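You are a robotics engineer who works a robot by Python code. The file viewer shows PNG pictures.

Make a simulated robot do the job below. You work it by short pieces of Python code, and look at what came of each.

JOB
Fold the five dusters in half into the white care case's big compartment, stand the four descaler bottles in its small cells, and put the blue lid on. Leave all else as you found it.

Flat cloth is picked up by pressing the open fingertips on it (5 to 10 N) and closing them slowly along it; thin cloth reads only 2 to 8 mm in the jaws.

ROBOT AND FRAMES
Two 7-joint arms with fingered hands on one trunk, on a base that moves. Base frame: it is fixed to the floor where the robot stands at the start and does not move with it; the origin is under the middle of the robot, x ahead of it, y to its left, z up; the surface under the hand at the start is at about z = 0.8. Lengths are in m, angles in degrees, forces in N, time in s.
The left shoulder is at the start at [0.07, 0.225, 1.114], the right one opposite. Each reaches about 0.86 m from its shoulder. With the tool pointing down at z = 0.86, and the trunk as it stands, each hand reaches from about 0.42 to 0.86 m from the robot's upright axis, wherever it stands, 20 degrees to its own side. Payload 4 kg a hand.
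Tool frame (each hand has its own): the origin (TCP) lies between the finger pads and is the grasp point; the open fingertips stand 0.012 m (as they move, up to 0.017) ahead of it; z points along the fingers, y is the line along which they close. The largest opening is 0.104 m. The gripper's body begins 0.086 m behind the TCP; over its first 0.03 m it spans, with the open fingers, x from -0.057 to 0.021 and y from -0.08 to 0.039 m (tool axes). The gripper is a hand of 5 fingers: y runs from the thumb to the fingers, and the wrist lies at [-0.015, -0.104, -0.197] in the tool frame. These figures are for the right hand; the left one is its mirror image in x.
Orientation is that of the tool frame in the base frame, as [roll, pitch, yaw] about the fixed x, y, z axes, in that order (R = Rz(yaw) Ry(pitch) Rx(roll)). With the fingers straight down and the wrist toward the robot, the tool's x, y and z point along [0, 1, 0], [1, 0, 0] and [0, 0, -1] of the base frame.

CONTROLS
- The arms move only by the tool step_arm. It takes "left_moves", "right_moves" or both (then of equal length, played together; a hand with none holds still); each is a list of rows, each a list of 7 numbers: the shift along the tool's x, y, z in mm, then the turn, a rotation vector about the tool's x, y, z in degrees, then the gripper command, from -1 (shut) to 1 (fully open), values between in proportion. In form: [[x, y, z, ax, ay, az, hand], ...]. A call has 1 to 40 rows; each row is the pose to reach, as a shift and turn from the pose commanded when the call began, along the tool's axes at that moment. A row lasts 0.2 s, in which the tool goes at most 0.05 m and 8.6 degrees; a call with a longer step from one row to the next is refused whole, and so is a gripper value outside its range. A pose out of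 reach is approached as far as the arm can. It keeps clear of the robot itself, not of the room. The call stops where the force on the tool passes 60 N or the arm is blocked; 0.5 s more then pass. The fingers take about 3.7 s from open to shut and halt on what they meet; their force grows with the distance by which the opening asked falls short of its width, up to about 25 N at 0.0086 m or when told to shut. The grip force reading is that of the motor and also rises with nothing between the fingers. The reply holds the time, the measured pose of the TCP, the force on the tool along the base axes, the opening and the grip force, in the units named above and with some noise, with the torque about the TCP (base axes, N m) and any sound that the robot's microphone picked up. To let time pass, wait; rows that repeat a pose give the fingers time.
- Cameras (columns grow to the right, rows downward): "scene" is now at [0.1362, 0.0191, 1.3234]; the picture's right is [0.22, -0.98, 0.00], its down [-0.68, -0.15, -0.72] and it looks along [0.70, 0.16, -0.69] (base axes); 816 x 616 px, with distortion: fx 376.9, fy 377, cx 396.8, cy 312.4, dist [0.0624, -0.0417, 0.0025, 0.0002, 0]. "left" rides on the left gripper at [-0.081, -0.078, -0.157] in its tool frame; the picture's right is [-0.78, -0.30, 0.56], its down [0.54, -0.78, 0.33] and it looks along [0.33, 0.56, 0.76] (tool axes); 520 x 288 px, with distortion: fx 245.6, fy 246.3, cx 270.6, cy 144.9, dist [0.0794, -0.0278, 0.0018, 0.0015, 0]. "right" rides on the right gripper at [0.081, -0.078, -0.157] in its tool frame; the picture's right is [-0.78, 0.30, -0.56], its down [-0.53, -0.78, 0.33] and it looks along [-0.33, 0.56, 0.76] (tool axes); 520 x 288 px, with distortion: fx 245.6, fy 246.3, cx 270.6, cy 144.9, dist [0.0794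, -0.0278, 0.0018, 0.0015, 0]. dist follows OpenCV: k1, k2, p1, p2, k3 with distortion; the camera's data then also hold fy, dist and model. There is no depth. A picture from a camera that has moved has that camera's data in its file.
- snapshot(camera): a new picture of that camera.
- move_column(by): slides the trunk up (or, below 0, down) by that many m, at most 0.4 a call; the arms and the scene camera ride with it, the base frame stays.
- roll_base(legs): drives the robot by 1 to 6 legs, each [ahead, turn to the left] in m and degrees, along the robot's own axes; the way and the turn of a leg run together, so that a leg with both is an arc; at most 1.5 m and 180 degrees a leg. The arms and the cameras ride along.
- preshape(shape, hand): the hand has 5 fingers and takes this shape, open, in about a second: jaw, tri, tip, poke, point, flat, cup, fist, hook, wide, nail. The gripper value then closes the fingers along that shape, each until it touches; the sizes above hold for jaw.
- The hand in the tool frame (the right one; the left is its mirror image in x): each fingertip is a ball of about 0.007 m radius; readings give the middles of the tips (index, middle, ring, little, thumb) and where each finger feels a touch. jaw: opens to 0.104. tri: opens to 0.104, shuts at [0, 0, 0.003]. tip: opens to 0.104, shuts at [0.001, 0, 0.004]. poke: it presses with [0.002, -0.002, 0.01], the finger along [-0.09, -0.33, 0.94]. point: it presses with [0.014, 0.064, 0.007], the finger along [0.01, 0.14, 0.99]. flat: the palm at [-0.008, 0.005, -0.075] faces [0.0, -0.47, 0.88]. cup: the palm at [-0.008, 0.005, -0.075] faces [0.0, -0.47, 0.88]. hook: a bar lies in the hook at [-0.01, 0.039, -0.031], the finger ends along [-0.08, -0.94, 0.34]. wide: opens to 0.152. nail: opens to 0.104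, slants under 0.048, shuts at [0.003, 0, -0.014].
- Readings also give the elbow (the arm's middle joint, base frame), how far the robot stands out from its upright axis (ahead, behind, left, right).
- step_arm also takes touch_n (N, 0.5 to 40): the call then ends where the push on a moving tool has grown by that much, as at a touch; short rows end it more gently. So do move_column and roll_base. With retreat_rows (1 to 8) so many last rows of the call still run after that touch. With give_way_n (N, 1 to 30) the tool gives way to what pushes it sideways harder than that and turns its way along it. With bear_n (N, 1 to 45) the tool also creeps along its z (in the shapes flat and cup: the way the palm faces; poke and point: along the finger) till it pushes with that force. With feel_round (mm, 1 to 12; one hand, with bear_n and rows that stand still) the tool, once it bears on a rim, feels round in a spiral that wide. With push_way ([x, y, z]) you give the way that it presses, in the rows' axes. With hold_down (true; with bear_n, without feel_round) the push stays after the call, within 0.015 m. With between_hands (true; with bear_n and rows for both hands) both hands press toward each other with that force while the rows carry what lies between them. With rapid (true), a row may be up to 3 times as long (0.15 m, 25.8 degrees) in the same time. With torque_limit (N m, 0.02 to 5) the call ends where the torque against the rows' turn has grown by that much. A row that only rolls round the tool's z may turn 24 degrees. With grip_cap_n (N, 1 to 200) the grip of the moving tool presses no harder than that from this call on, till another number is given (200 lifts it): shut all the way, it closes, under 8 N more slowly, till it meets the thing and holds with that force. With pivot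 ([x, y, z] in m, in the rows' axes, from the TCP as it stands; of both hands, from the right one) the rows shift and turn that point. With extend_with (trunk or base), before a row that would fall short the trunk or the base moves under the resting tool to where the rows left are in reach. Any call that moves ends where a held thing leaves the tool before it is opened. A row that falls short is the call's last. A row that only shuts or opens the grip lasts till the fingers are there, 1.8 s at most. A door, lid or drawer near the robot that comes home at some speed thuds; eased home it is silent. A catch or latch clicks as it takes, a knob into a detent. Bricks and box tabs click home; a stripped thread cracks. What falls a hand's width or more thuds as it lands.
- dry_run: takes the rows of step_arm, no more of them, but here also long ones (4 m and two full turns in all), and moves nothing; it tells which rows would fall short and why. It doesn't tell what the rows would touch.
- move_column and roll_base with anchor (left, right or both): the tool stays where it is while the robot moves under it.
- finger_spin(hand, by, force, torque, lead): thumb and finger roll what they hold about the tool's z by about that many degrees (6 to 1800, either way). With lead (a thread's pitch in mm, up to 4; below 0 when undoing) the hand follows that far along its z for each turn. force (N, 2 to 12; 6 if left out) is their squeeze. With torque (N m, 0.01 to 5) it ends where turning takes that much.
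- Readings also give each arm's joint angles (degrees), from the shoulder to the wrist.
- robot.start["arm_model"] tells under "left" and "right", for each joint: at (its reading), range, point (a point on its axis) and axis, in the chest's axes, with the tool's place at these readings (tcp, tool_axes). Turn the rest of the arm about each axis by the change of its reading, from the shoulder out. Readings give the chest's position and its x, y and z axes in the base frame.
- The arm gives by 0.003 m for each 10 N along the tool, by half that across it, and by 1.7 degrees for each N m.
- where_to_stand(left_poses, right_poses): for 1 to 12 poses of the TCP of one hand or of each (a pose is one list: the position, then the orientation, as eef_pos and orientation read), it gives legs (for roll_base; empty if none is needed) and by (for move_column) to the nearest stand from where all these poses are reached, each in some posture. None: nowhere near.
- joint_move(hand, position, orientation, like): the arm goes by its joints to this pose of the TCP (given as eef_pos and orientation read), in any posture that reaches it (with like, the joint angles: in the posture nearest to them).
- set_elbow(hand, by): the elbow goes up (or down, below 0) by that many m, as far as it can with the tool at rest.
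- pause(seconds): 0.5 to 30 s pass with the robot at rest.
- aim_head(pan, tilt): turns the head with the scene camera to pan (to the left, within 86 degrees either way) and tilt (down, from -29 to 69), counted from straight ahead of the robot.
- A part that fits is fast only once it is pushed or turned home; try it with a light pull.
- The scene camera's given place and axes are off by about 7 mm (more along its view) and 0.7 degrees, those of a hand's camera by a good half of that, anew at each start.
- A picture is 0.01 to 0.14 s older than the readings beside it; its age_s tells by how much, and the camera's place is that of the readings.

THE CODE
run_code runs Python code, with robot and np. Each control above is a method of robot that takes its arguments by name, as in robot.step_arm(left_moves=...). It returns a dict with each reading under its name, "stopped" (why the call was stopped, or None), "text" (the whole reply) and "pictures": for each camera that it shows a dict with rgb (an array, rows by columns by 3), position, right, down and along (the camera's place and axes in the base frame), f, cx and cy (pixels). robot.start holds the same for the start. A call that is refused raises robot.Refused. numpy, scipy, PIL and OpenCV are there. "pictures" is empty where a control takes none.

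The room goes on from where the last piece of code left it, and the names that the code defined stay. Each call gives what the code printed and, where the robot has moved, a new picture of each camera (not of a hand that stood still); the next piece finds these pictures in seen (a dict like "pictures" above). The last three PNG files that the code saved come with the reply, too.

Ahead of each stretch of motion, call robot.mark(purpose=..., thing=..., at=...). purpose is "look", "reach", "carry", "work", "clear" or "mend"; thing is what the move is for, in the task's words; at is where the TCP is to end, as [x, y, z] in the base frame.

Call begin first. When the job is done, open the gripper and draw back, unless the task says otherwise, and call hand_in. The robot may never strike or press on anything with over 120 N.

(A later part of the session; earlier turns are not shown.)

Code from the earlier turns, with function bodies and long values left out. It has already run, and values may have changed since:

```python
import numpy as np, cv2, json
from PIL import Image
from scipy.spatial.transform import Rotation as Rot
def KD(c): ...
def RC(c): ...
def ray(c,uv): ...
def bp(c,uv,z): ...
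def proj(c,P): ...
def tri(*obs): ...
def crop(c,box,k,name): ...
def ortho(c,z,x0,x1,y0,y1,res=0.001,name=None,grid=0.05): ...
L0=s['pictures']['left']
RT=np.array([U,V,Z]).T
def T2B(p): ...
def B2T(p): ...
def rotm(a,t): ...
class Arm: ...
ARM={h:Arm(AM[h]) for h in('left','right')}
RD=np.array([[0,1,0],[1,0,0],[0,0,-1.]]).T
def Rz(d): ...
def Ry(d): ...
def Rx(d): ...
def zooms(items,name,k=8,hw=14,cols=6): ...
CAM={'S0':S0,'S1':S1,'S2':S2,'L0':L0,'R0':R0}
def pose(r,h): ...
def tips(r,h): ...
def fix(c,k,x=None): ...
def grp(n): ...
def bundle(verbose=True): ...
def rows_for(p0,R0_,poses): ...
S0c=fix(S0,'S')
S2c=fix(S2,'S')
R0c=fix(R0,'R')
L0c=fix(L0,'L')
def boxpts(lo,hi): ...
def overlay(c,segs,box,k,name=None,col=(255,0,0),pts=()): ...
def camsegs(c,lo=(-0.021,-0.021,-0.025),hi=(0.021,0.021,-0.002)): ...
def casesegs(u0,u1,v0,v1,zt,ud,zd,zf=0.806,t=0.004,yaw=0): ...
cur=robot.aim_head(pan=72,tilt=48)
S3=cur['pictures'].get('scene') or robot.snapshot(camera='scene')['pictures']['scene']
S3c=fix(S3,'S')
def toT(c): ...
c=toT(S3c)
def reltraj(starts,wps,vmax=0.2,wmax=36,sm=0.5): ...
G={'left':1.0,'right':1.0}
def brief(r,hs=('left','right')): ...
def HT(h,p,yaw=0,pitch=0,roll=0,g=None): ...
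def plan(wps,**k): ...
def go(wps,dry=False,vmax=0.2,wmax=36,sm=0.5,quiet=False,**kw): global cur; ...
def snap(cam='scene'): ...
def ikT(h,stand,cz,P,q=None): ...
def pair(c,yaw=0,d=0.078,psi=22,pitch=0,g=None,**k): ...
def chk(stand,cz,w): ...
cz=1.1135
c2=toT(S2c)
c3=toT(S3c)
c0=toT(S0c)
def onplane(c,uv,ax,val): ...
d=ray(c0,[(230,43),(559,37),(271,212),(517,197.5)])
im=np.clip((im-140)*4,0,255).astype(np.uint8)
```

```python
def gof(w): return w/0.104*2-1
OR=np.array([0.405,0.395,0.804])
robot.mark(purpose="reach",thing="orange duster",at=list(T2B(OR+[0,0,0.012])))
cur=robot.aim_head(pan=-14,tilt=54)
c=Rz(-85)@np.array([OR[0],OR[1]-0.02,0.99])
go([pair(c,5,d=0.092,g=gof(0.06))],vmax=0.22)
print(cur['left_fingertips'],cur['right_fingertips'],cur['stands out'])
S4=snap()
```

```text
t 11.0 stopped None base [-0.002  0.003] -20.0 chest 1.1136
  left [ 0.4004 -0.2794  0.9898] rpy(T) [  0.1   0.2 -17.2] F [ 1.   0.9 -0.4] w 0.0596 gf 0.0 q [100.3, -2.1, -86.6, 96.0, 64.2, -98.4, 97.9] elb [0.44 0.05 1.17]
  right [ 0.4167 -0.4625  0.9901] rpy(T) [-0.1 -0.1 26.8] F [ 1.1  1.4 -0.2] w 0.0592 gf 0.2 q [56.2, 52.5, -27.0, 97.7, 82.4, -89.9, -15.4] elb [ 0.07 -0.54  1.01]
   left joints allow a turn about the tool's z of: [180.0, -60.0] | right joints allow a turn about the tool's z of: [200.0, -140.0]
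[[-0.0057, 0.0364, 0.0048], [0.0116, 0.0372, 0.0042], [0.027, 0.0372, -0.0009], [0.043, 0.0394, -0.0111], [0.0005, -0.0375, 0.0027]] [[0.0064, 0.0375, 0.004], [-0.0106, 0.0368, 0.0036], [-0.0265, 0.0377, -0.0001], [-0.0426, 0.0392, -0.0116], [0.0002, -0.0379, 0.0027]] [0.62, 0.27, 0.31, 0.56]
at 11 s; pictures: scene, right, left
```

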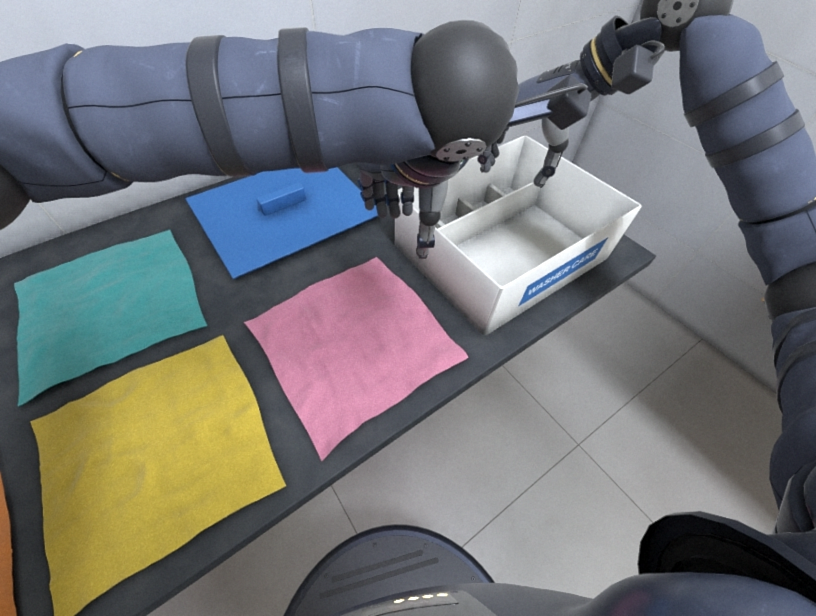

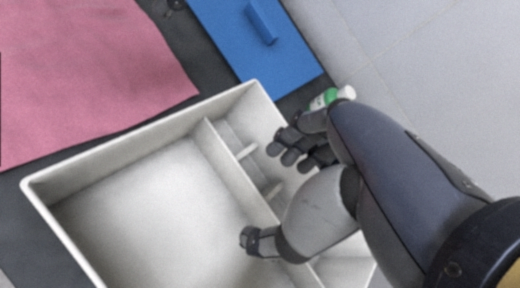

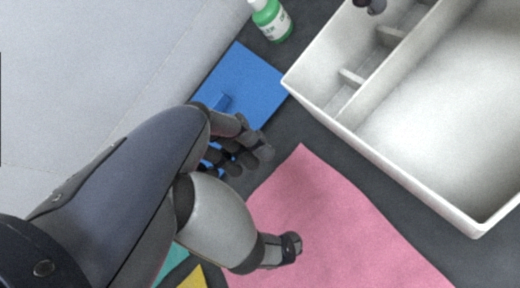

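```python
CAM['S4']=seen['scene'];CAM['L4']=seen['left'];CAM['R4']=seen['right'];CAM['S3']=S3
r4=cur
sg=casesegs(0.303,0.555,-0.657,-0.358,0.917,0.482,0.868,yaw=0.7)
overlay(fix(CAM['S4'],'S'),sg,(380,120,660,350),5,'a.png')
overlay(fix(CAM['L4'],'L'),sg,(260,0,520,288),4,'b.png');overlay(fix(CAM['R4'],'R'),sg,(0,40,400,288),4,'c.png')
```

```text
at 11 s; pictures: a.png, b.png, c.png
```

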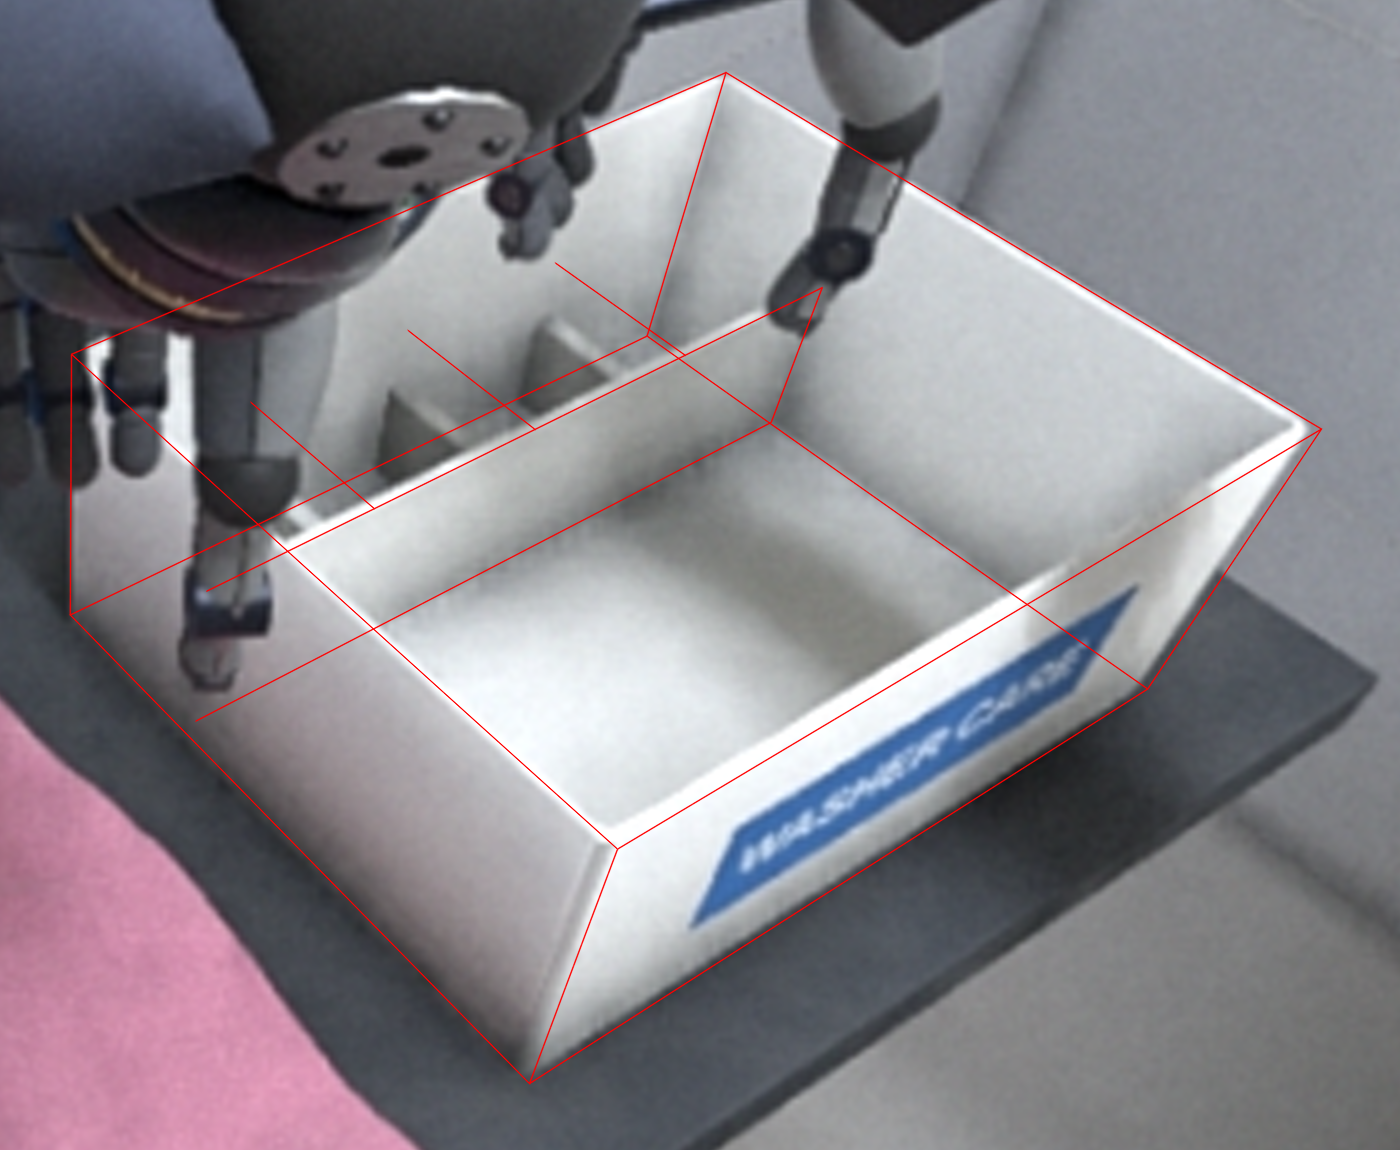

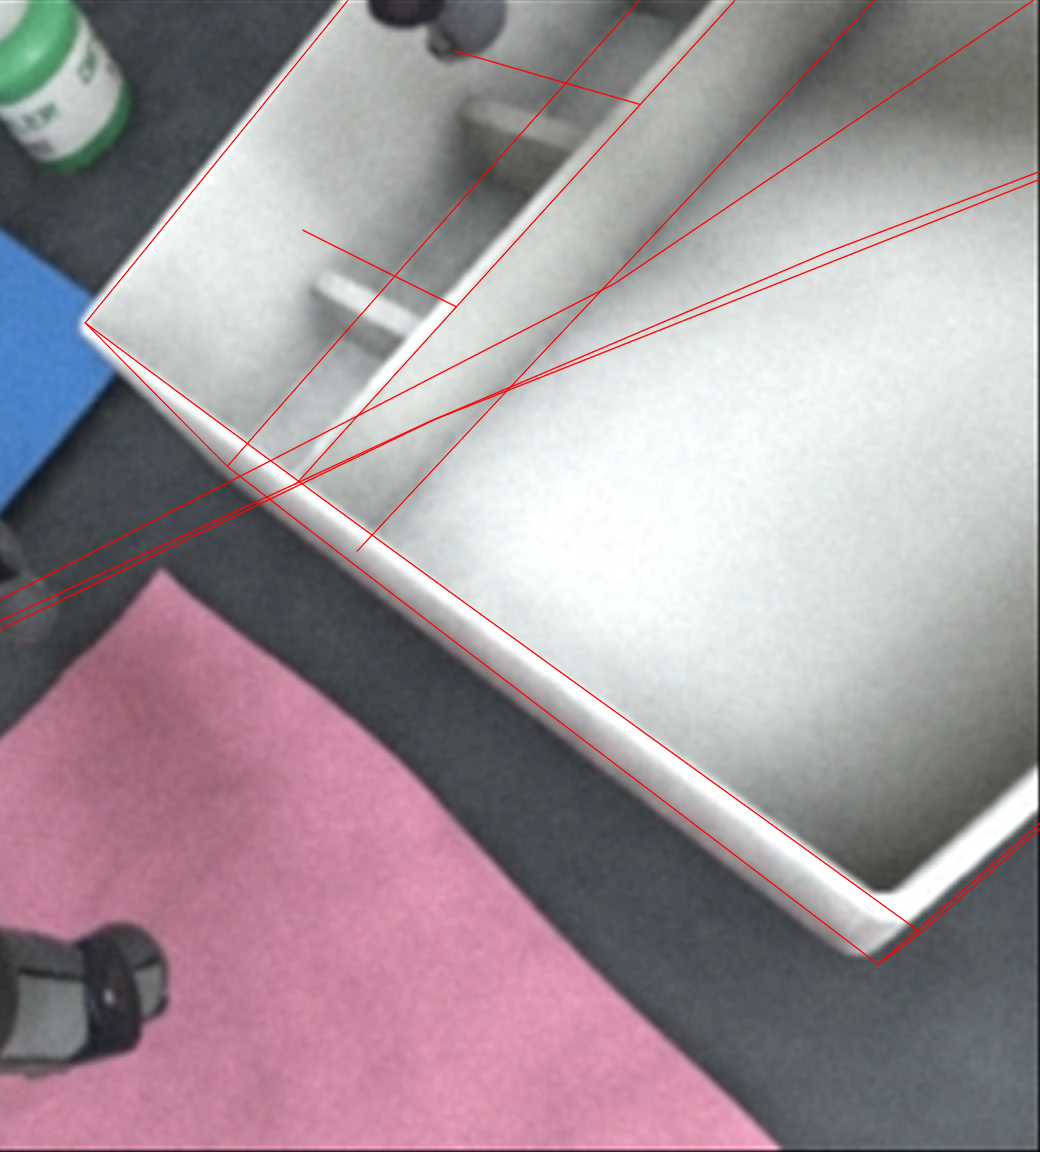

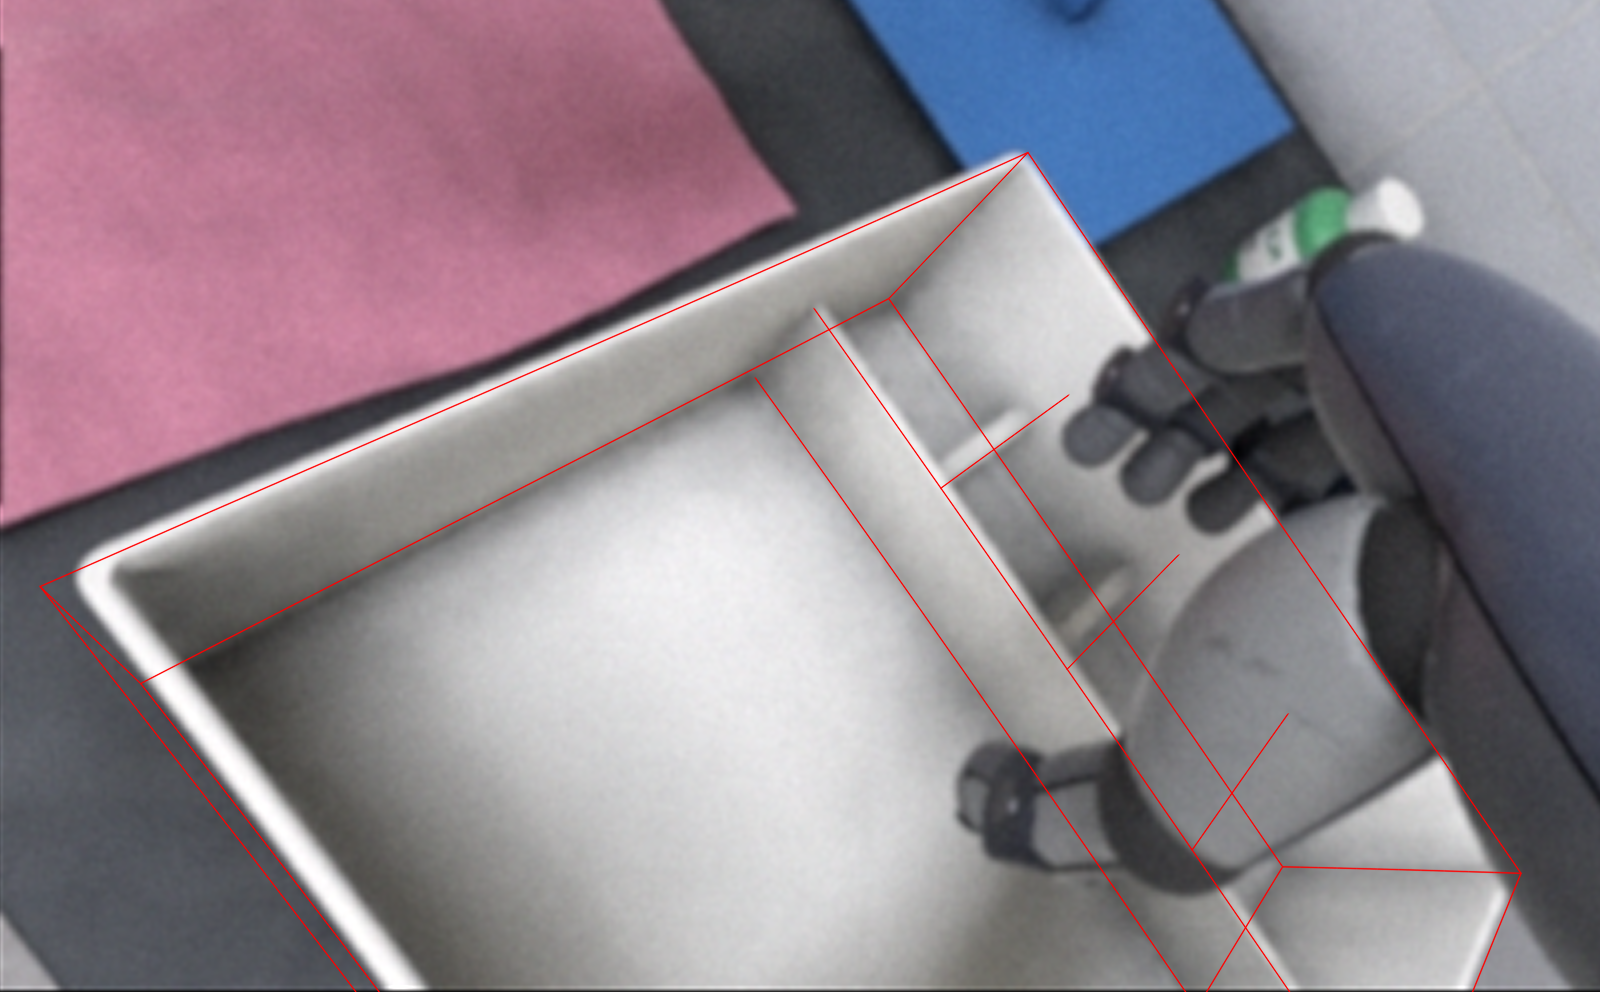

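```python
cur=robot.roll_base(legs=[[0,85]])
brief(cur)
S5=snap()
ortho(toT(S5),0.804,0.2,0.95,-0.1,0.65,0.00075,'a.png')
```

```text
t 15.2 stopped None base [ 0.001 -0.001] 67.3 chest 1.1136
  left [0.2984 0.3863 0.9894] rpy(T) [ 0.1  0.  70.4] F [-1.1  0.3 -0.7] w 0.0596 gf 0.1 q [100.2, -2.1, -86.7, 96.1, 63.9, -98.6, 98.3] elb [-0.03  0.44  1.17]
  right [0.4823 0.3936 0.9903] rpy(T) [  0.   -0.2 114.5] F [-0.3  1.1 -0.1] w 0.0592 gf 0.1 q [56.2, 52.5, -27.0, 97.5, 82.7, -90.0, -15.9] elb [0.54 0.05 1.01]
at 15 s; pictures: scene, right, left, a.png
```

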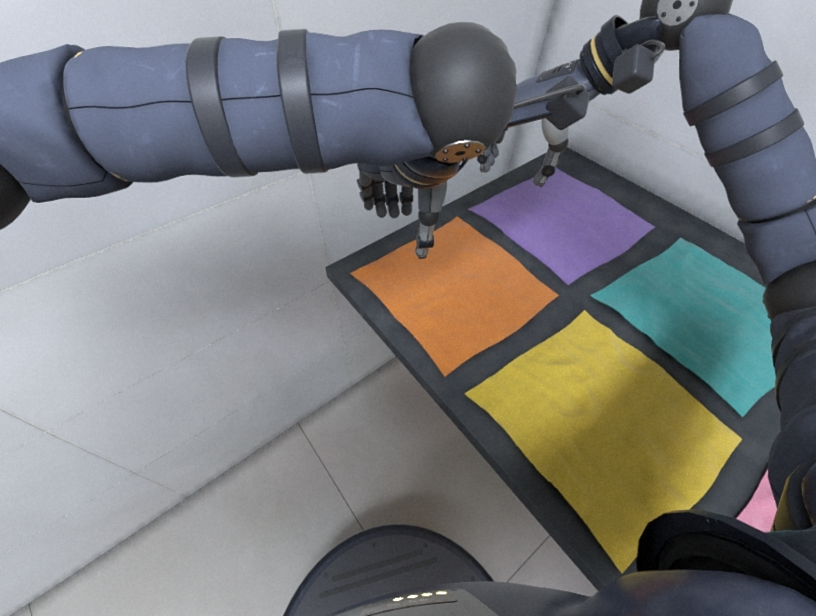

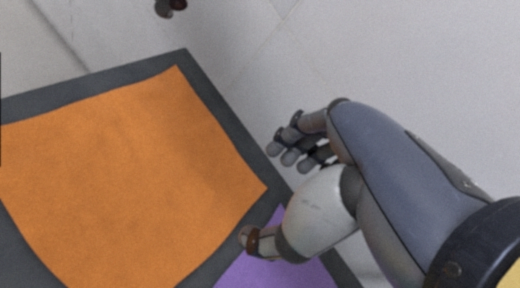

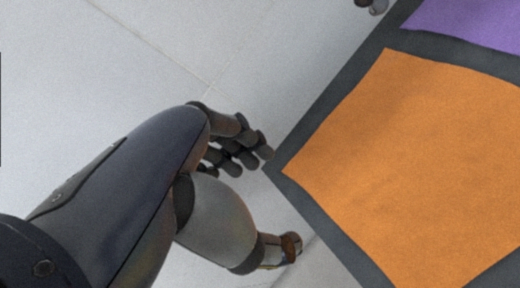

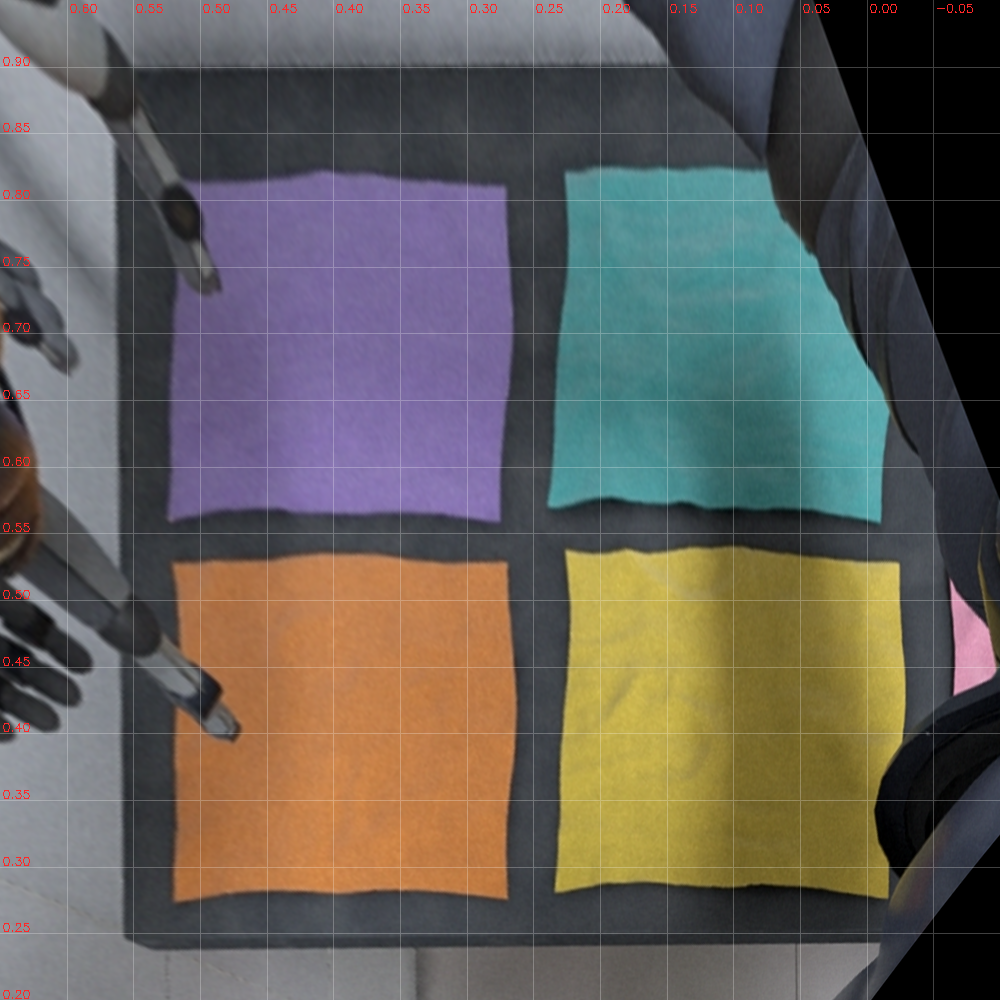

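```python
def pair(c,yaw=0,d=0.079,psi=14,phi=6.5,pitch=0,g=None,**k):
    c=np.array(c,float);w=dict(k)
    for h,sg in(('left',1),('right',-1)):
        p=c+Rz(yaw)@[0,sg*d,0]
        w[h]=(T2B(p),RT@Rz(yaw)@Ry(pitch)@Rz(-sg*psi)@RD@Ry(-sg*phi),g)
    return w
CR=np.array([[-0.78,0.30,-0.56],[-0.53,-0.78,0.33],[-0.33,0.56,0.76]])
CB=boxpts((-0.016,-0.012,-0.028),(0.016,0.012,0))@CR+[0.081,-0.078,-0.157]
w=pair([0,0,0],0);print('camera gap',-2*B2T(w['right'][0]+CB@w['right'][1].T)[:,1].max())
OR=np.array([0.406,0.393,0.804])
go([pair(OR+[0,0,0.05],90),pair(OR+[0,0,0.018],90,v=0.08)])
print(B2T(tips(cur,'left')),B2T(tips(cur,'right')))
```

```text
camera gap 0.02886750722656429
t 17.7 stopped None base [ 0.001 -0.001] 67.2 chest 1.1137
  left [0.3273 0.3931 0.8222] rpy(T) [-6.4 -0.1 75.9] F [ 1.  -0.2  0.4] w 0.0596 gf 0.0 q [75.4, -4.0, -92.8, 90.3, 38.0, -91.8, 105.6] elb [-0.02  0.43  1.03]
  right [0.4853 0.3929 0.8221] rpy(T) [  6.4   0.2 103.9] F [ 0.9 -0.7 -0.3] w 0.0592 gf 0.0 q [34.0, 52.8, -27.6, 95.7, 75.4, -69.6, -13.8] elb [ 0.52 -0.    0.95]
   left joints allow a turn about the tool's z of: [80.0, -50.0] | right joints allow a turn about the tool's z of: [180.0, -150.0]
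[[0.3422 0.4269 0.8181]
 [0.3256 0.4319 0.8168]
 [0.3102 0.4357 0.8201]
 [0.2942 0.442  0.8285]
 [0.318  0.3568 0.8194]] [[0.4696 0.4277 0.8187]
 [0.4862 0.4311 0.8172]
 [0.5018 0.4359 0.8191]
 [0.5182 0.4415 0.8287]
 [0.4939 0.356  0.8196]]
at 18 s; pictures: scene, right, left
```

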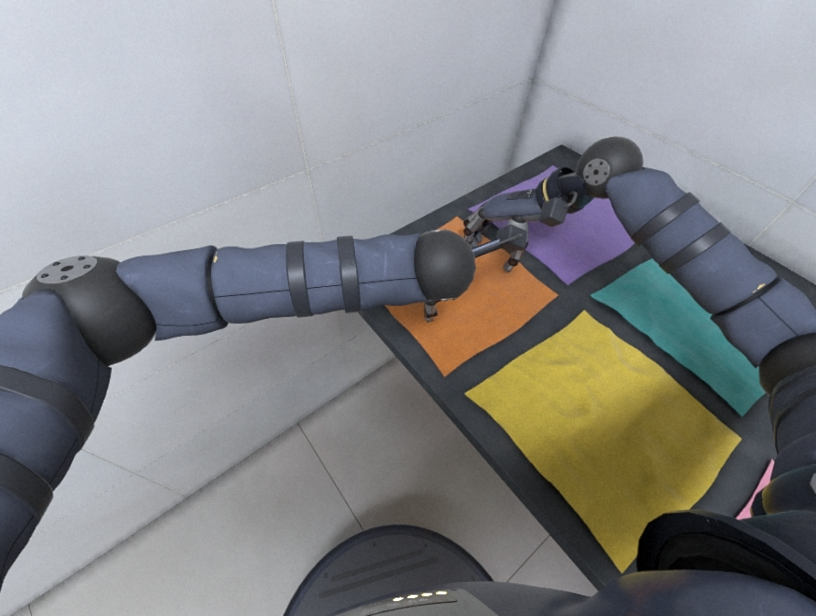

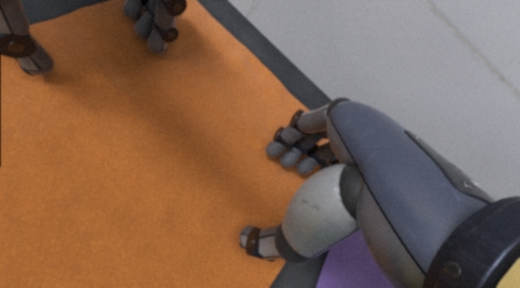

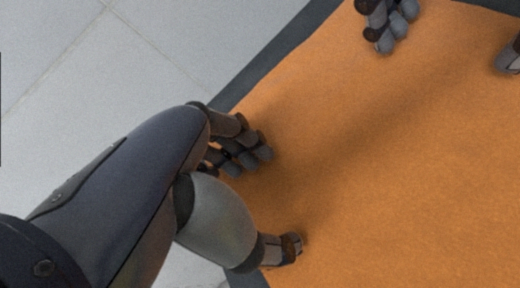

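```python
robot.mark(purpose="work",thing="orange duster",at=list(T2B(OR+[0,0,0.01])))
w=pair(OR+[0,0,0.012],90,pitch=-1.5,T=0.4)
go([w,dict(w,T=1.0)],sm=0.2,bear_n=7)
print(B2T(tips(cur,'left')),B2T(tips(cur,'right')))
```

```text
t 19.6 stopped None base [ 0.001 -0.001] 67.2 chest 1.1137
  left [0.3275 0.3925 0.8127] rpy(T) [-6.7 -1.2 75.8] F [1.2 0.2 6.7] w 0.0596 gf 0.2 q [74.3, -4.3, -94.0, 89.9, 35.9, -91.2, 106.4] elb [-0.02  0.42  1.02]
  right [0.4834 0.3932 0.813 ] rpy(T) [  6.   -1.3 104. ] F [2.3 1.  7.1] w 0.0608 gf 0.1 q [31.9, 52.8, -27.0, 95.9, 75.2, -66.8, -15.1] elb [ 0.52 -0.01  0.95]
   left joints allow a turn about the tool's z of: [80.0, -40.0] | right joints allow a turn about the tool's z of: [180.0, -150.0]
[[0.3424 0.4263 0.8094]
 [0.3259 0.4313 0.8079]
 [0.3105 0.4352 0.8112]
 [0.2944 0.4413 0.8195]
 [0.3181 0.3562 0.8092]] [[0.4678 0.428  0.8105]
 [0.4844 0.4314 0.8091]
 [0.5003 0.4354 0.8114]
 [0.5163 0.4416 0.821 ]
 [0.4921 0.3563 0.8095]]
at 20 s; pictures: scene, right, left
```

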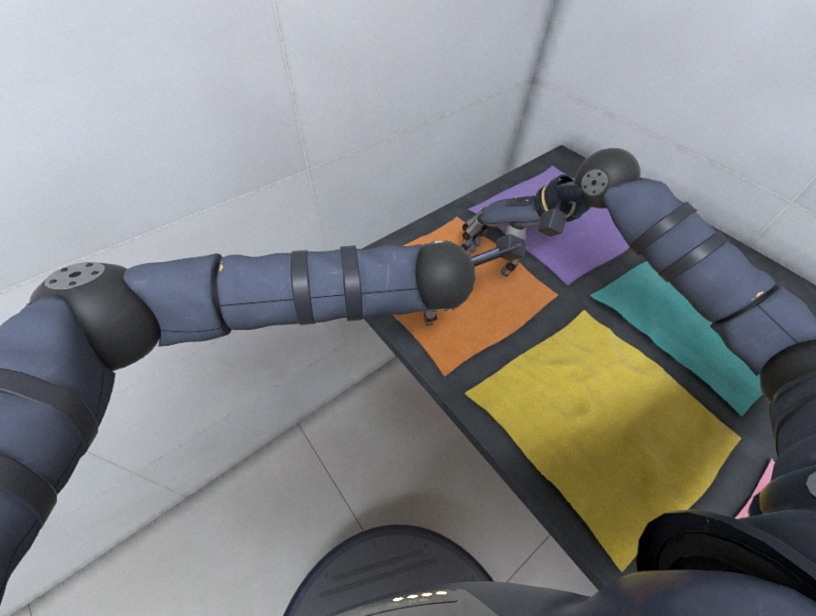

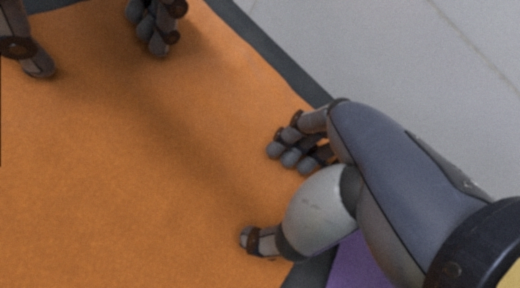

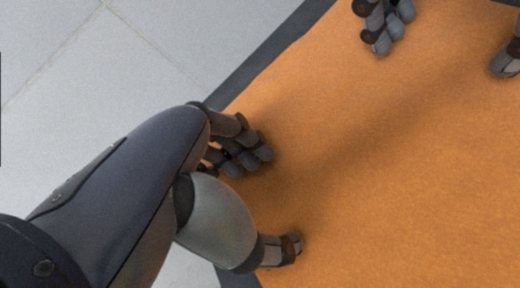

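```python
def shut(n=12,bear=7,hs=('left','right')):
    global cur
    mv={h+'_moves':[[0,0,0,0,0,0,float(g)] for g in list(np.linspace(G[h],-1,n+1)[1:])+[-1,-1]] for h in hs}
    cur=robot.step_arm(**mv,bear_n=bear)
    for h in hs:G[h]=-1
    brief(cur,hs)
shut()
print(cur['left_fingertips'],cur['right_fingertips'])
def hands(name='a.png',k=3):
    a=[cv2.resize(robot.snapshot(camera=h)['pictures'][h]['rgb'],None,fx=k,fy=k,interpolation=cv2.INTER_CUBIC) for h in('left','right')]
    Image.fromarray(np.vstack(a)).save(name)
hands(k=2)
```

```text
t 21.1 stopped stopped in row 2 (right hand): the held thing left the tool; the commanded pose is now the measured one base [ 0.001 -0.001] 67.3 chest 1.1136
  left [0.3287 0.3951 0.8125] rpy(T) [-6.4 -2.1 76. ] F [1.3 2.  2.6] w 0.0312 gf 4.1 q [74.4, -4.6, -94.3, 89.7, 35.2, -91.6, 106.6] elb [-0.02  0.42  1.02]
  right [0.4826 0.3964 0.8132] rpy(T) [  6.  -2. 104.] F [0.2 0.6 1.5] w 0.0472 gf 0.0 q [31.7, 52.7, -26.9, 96.0, 75.2, -66.2, -15.1] elb [ 0.52 -0.01  0.95]
   left joints allow a turn about the tool's z of: [80.0, -40.0] | right joints allow a turn about the tool's z of: [180.0, -150.0] | stopped in row 2 (right hand): the held thing left the tool; the commanded pose is now the measured one | left_touch: [-, [0.0149, 0.0246, 0.0122], -, -, -]
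[[-0.0064, 0.0224, 0.0051], [0.0106, 0.0248, 0.0035], [0.027, 0.0184, -0.0001], [0.0432, 0.0207, -0.0116], [-0.0002, -0.0186, 0.0026]] [[0.0062, 0.0324, 0.0043], [-0.011, 0.0324, 0.0037], [-0.0272, 0.0337, 0.0], [-0.0429, 0.0342, -0.0123], [0.0007, -0.03, 0.0039]]
at 21 s; pictures: scene, right, left, a.png
```

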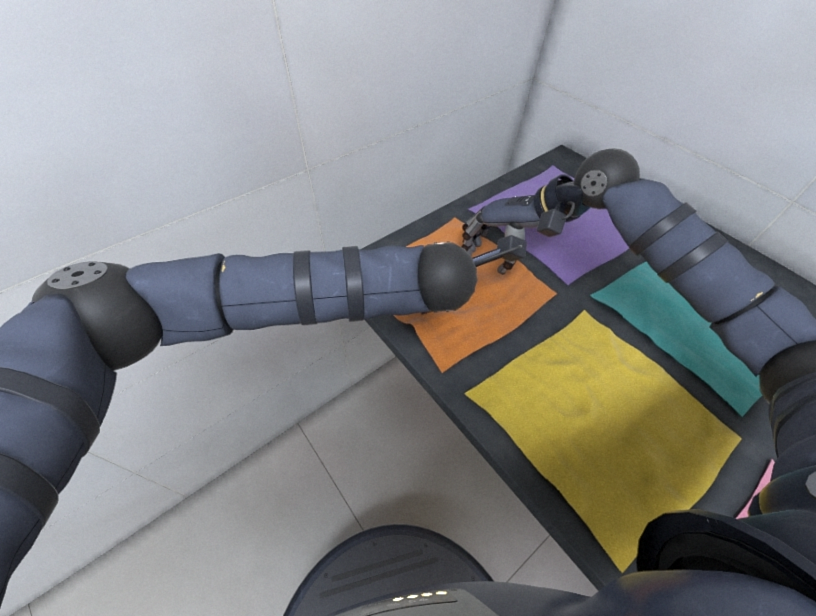

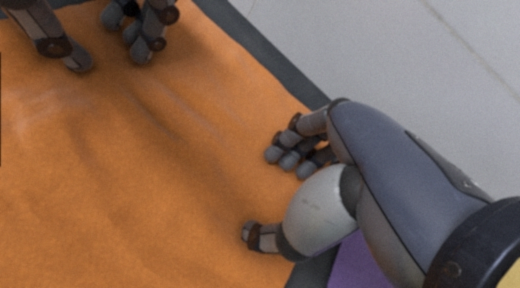

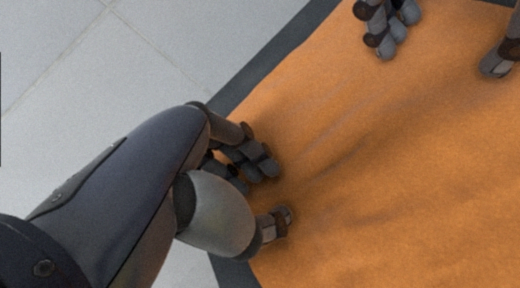

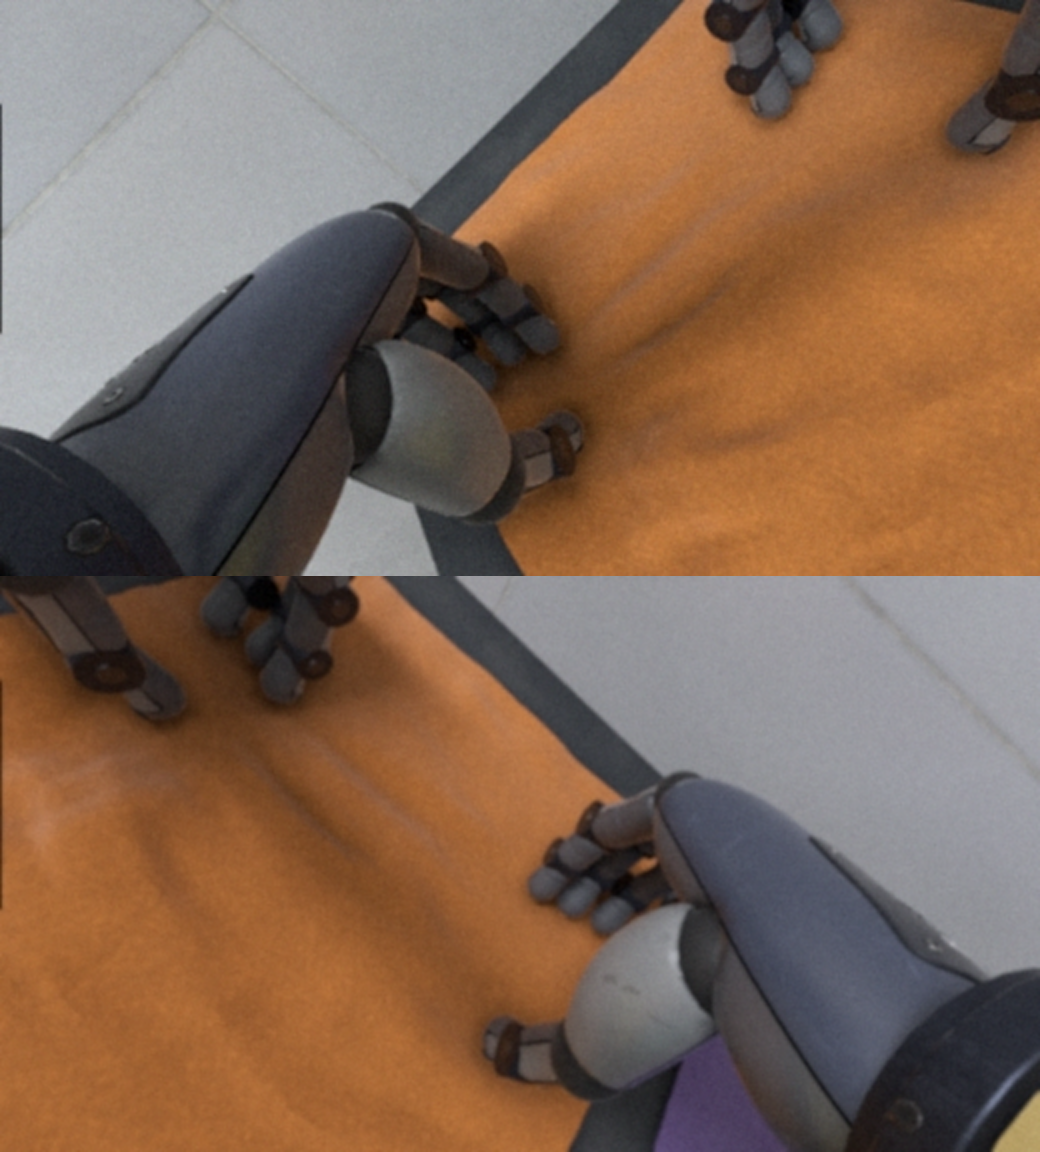

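```python
mv={h+'_moves':[[0,0,0,0,0,0,gof(cur[h+'_grip_width'])]]*4+[[0,0,0,0,0,0,-1]]*3 for h in('left','right')}
cur=robot.step_arm(**mv,bear_n=7);G.update(left=-1,right=-1)
brief(cur)
print(cur['left_fingertips'],cur['right_fingertips'])
hands(k=2)
```

```text
t 23.6 stopped stopped in row 5 (right hand): the held thing left the tool; the commanded pose is now the measured one base [ 0.001 -0.001] 67.2 chest 1.1136
  left [0.3299 0.3942 0.8135] rpy(T) [-6.3 -1.8 76. ] F [ 0.8  0.2 -0.6] w 0.0112 gf 0.0 q [74.4, -4.7, -93.9, 89.4, 35.5, -91.6, 106.2] elb [-0.01  0.42  1.02]
  right [0.483  0.3951 0.8123] rpy(T) [  6.   -2.1 104. ] F [ 0.6 -0.5  3.2] w 0.0168 gf 0.1 q [31.6, 52.7, -26.8, 96.0, 75.2, -66.1, -15.2] elb [ 0.52 -0.01  0.95]
   left joints allow a turn about the tool's z of: [80.0, -40.0] | right joints allow a turn about the tool's z of: [180.0, -150.0] | stopped in row 5 (right hand): the held thing left the tool; the commanded pose is now the measured one
[[-0.0064, 0.0075, 0.0037], [0.0121, 0.021, 0.0029], [0.0271, 0.0088, -0.0005], [0.0426, 0.0101, -0.0123], [-0.0005, -0.0134, 0.0033]] [[0.0063, 0.0145, 0.0045], [-0.0109, 0.0212, 0.0028], [-0.0265, 0.0143, 0.0015], [-0.0429, 0.0149, -0.0126], [0.0011, -0.0111, 0.0028]]
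at 24 s; pictures: scene, right, left, a.png
```

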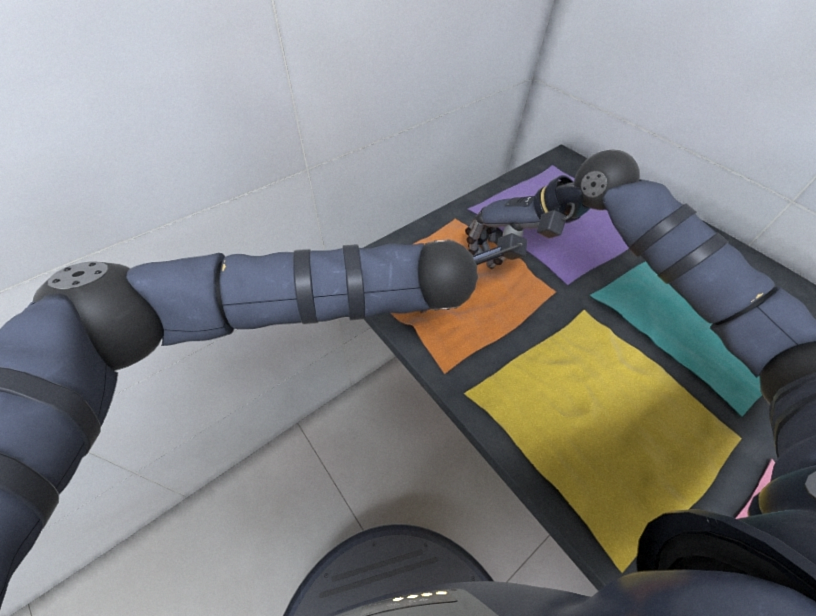

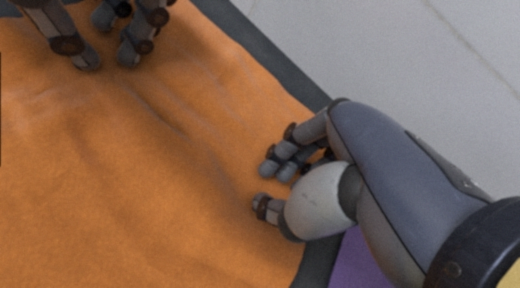

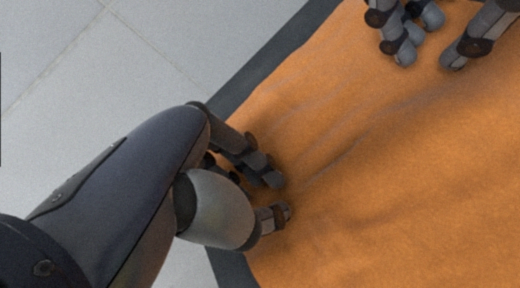

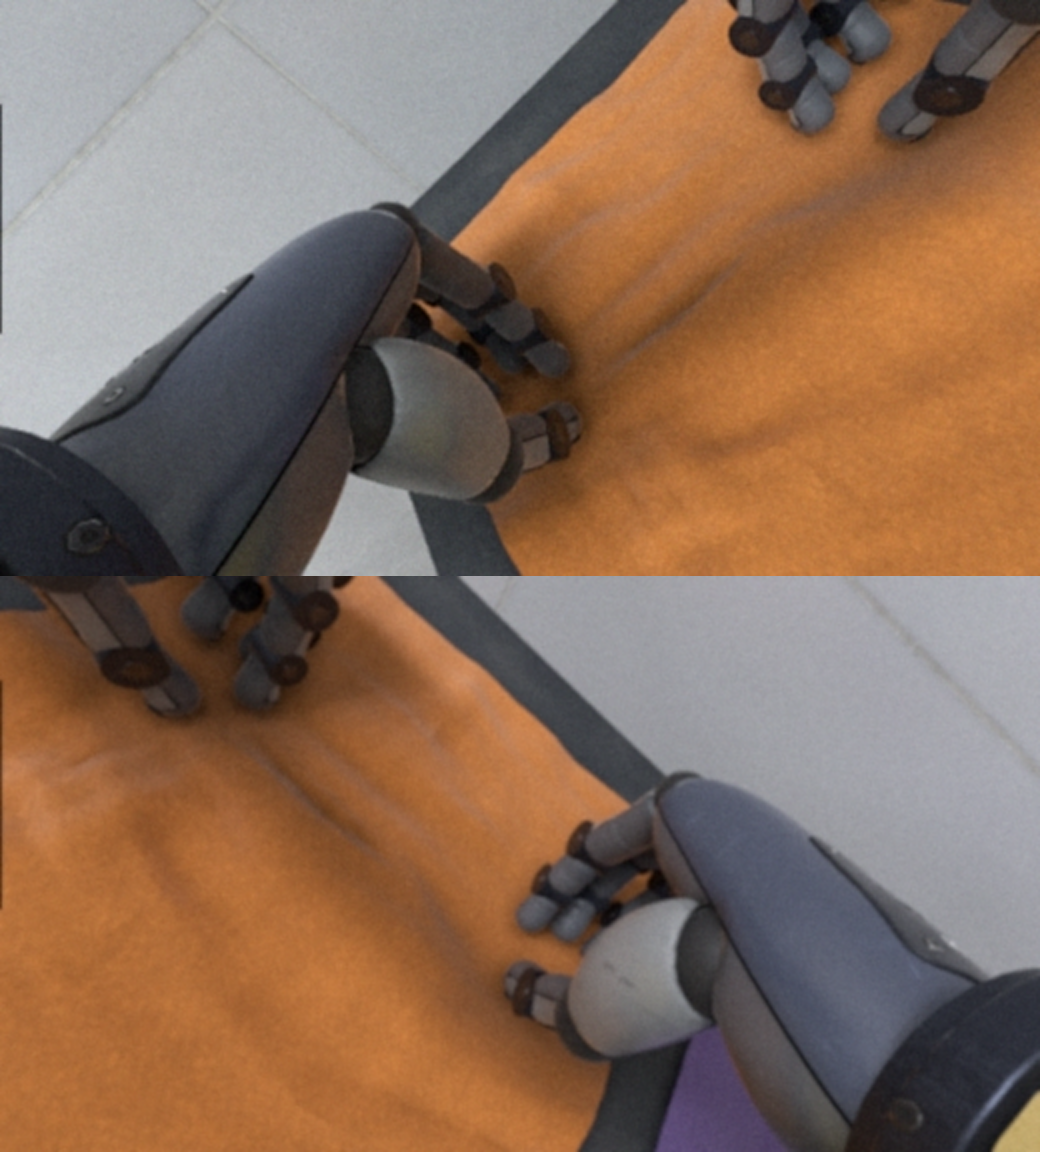

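```python
a=ortho(toT(snap()),0.804,0.24,0.58,0.22,0.58,0.0006,'t.png');a=np.array(Image.open('t.png'))
ortho(toT(snap('left')),0.804,0.24,0.58,0.22,0.58,0.0006,'t.png');b=np.array(Image.open('t.png'))
ortho(toT(snap('right')),0.804,0.24,0.58,0.22,0.58,0.0006,'t.png');c=np.array(Image.open('t.png'))
Image.fromarray(np.hstack([a,b,c])).save('a.png')
import os;os.remove('t.png')
```

```text
at 24 s; pictures: a.png
```

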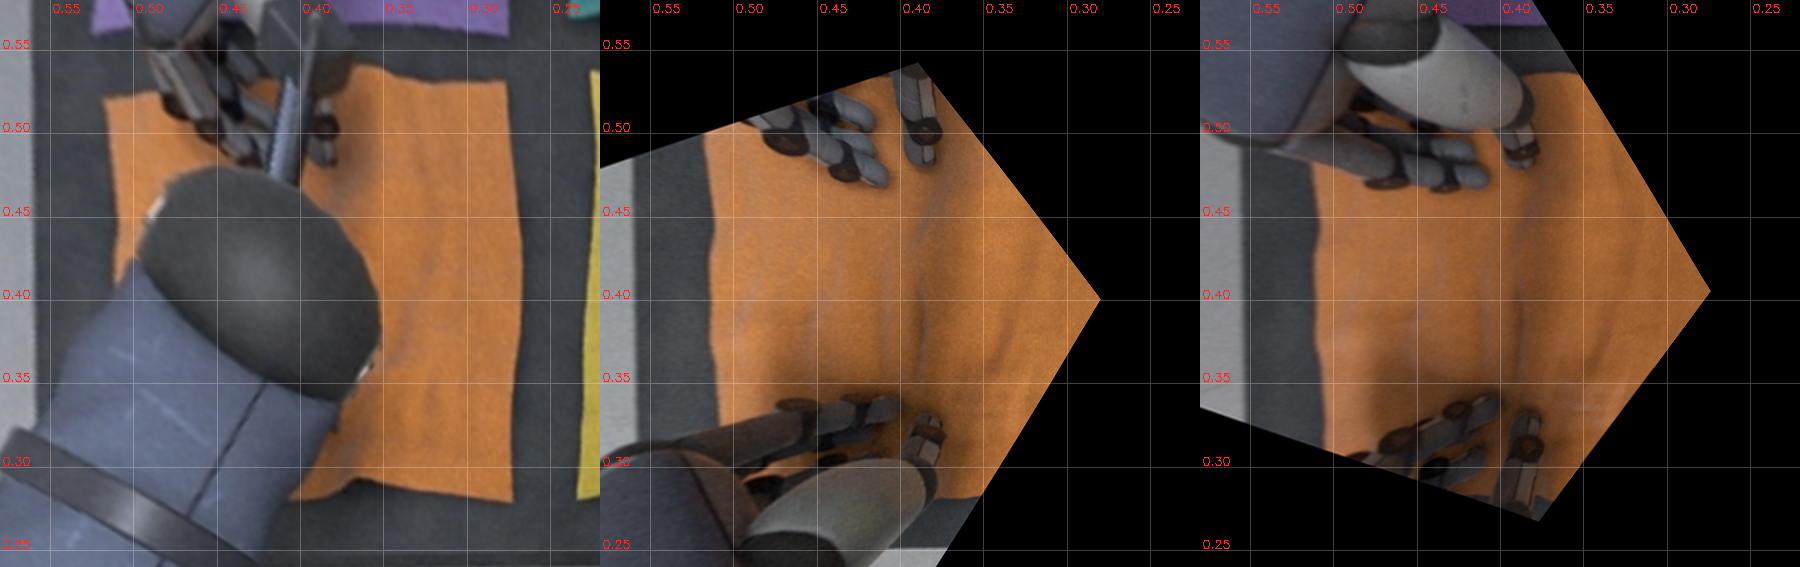

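```python
mv={h+'_moves':[[0,0,0,0,0,0,gof(cur[h+'_grip_width'])]]*2+[[0,0,0,0,0,0,-1]]*4 for h in('left','right')}
cur=robot.step_arm(**mv,bear_n=5);G.update(left=-1,right=-1)
brief(cur)
print(cur['left_fingertips'],cur['right_fingertips'])
hands(k=2)
```

```text
t 25.2 stopped stopped in row 3 (right hand): the held thing left the tool; the commanded pose is now the measured one base [ 0.001 -0.001] 67.2 chest 1.1137
  left [0.3312 0.3951 0.814 ] rpy(T) [-6.3 -1.9 76. ] F [1.3 0.1 1.8] w 0.0 gf 3.0 q [74.3, -4.9, -93.8, 89.0, 35.3, -91.6, 106.0] elb [-0.01  0.42  1.02]
  right [0.4821 0.3969 0.8122] rpy(T) [  5.8  -2.6 104.2] F [-0.3  1.8  3.2] w 0.0048 gf 0.0 q [31.3, 52.6, -26.7, 96.1, 75.2, -65.5, -15.6] elb [ 0.52 -0.01  0.95]
   left joints allow a turn about the tool's z of: [80.0, -40.0] | right joints allow a turn about the tool's z of: [100.0, -150.0] | stopped in row 3 (right hand): the held thing left the tool; the commanded pose is now the measured one
[[-0.0062, 0.0028, 0.0037], [0.011, 0.0132, 0.0038], [0.0261, 0.0017, 0.0012], [0.0432, 0.0047, -0.0118], [0.0007, -0.0051, 0.0044]] [[0.006, 0.008, 0.0048], [-0.0106, 0.01, 0.0025], [-0.027, 0.0105, -0.0004], [-0.0428, 0.0074, -0.0123], [-0.0006, -0.007, 0.0024]]
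at 25 s; pictures: scene, right, left, a.png
```

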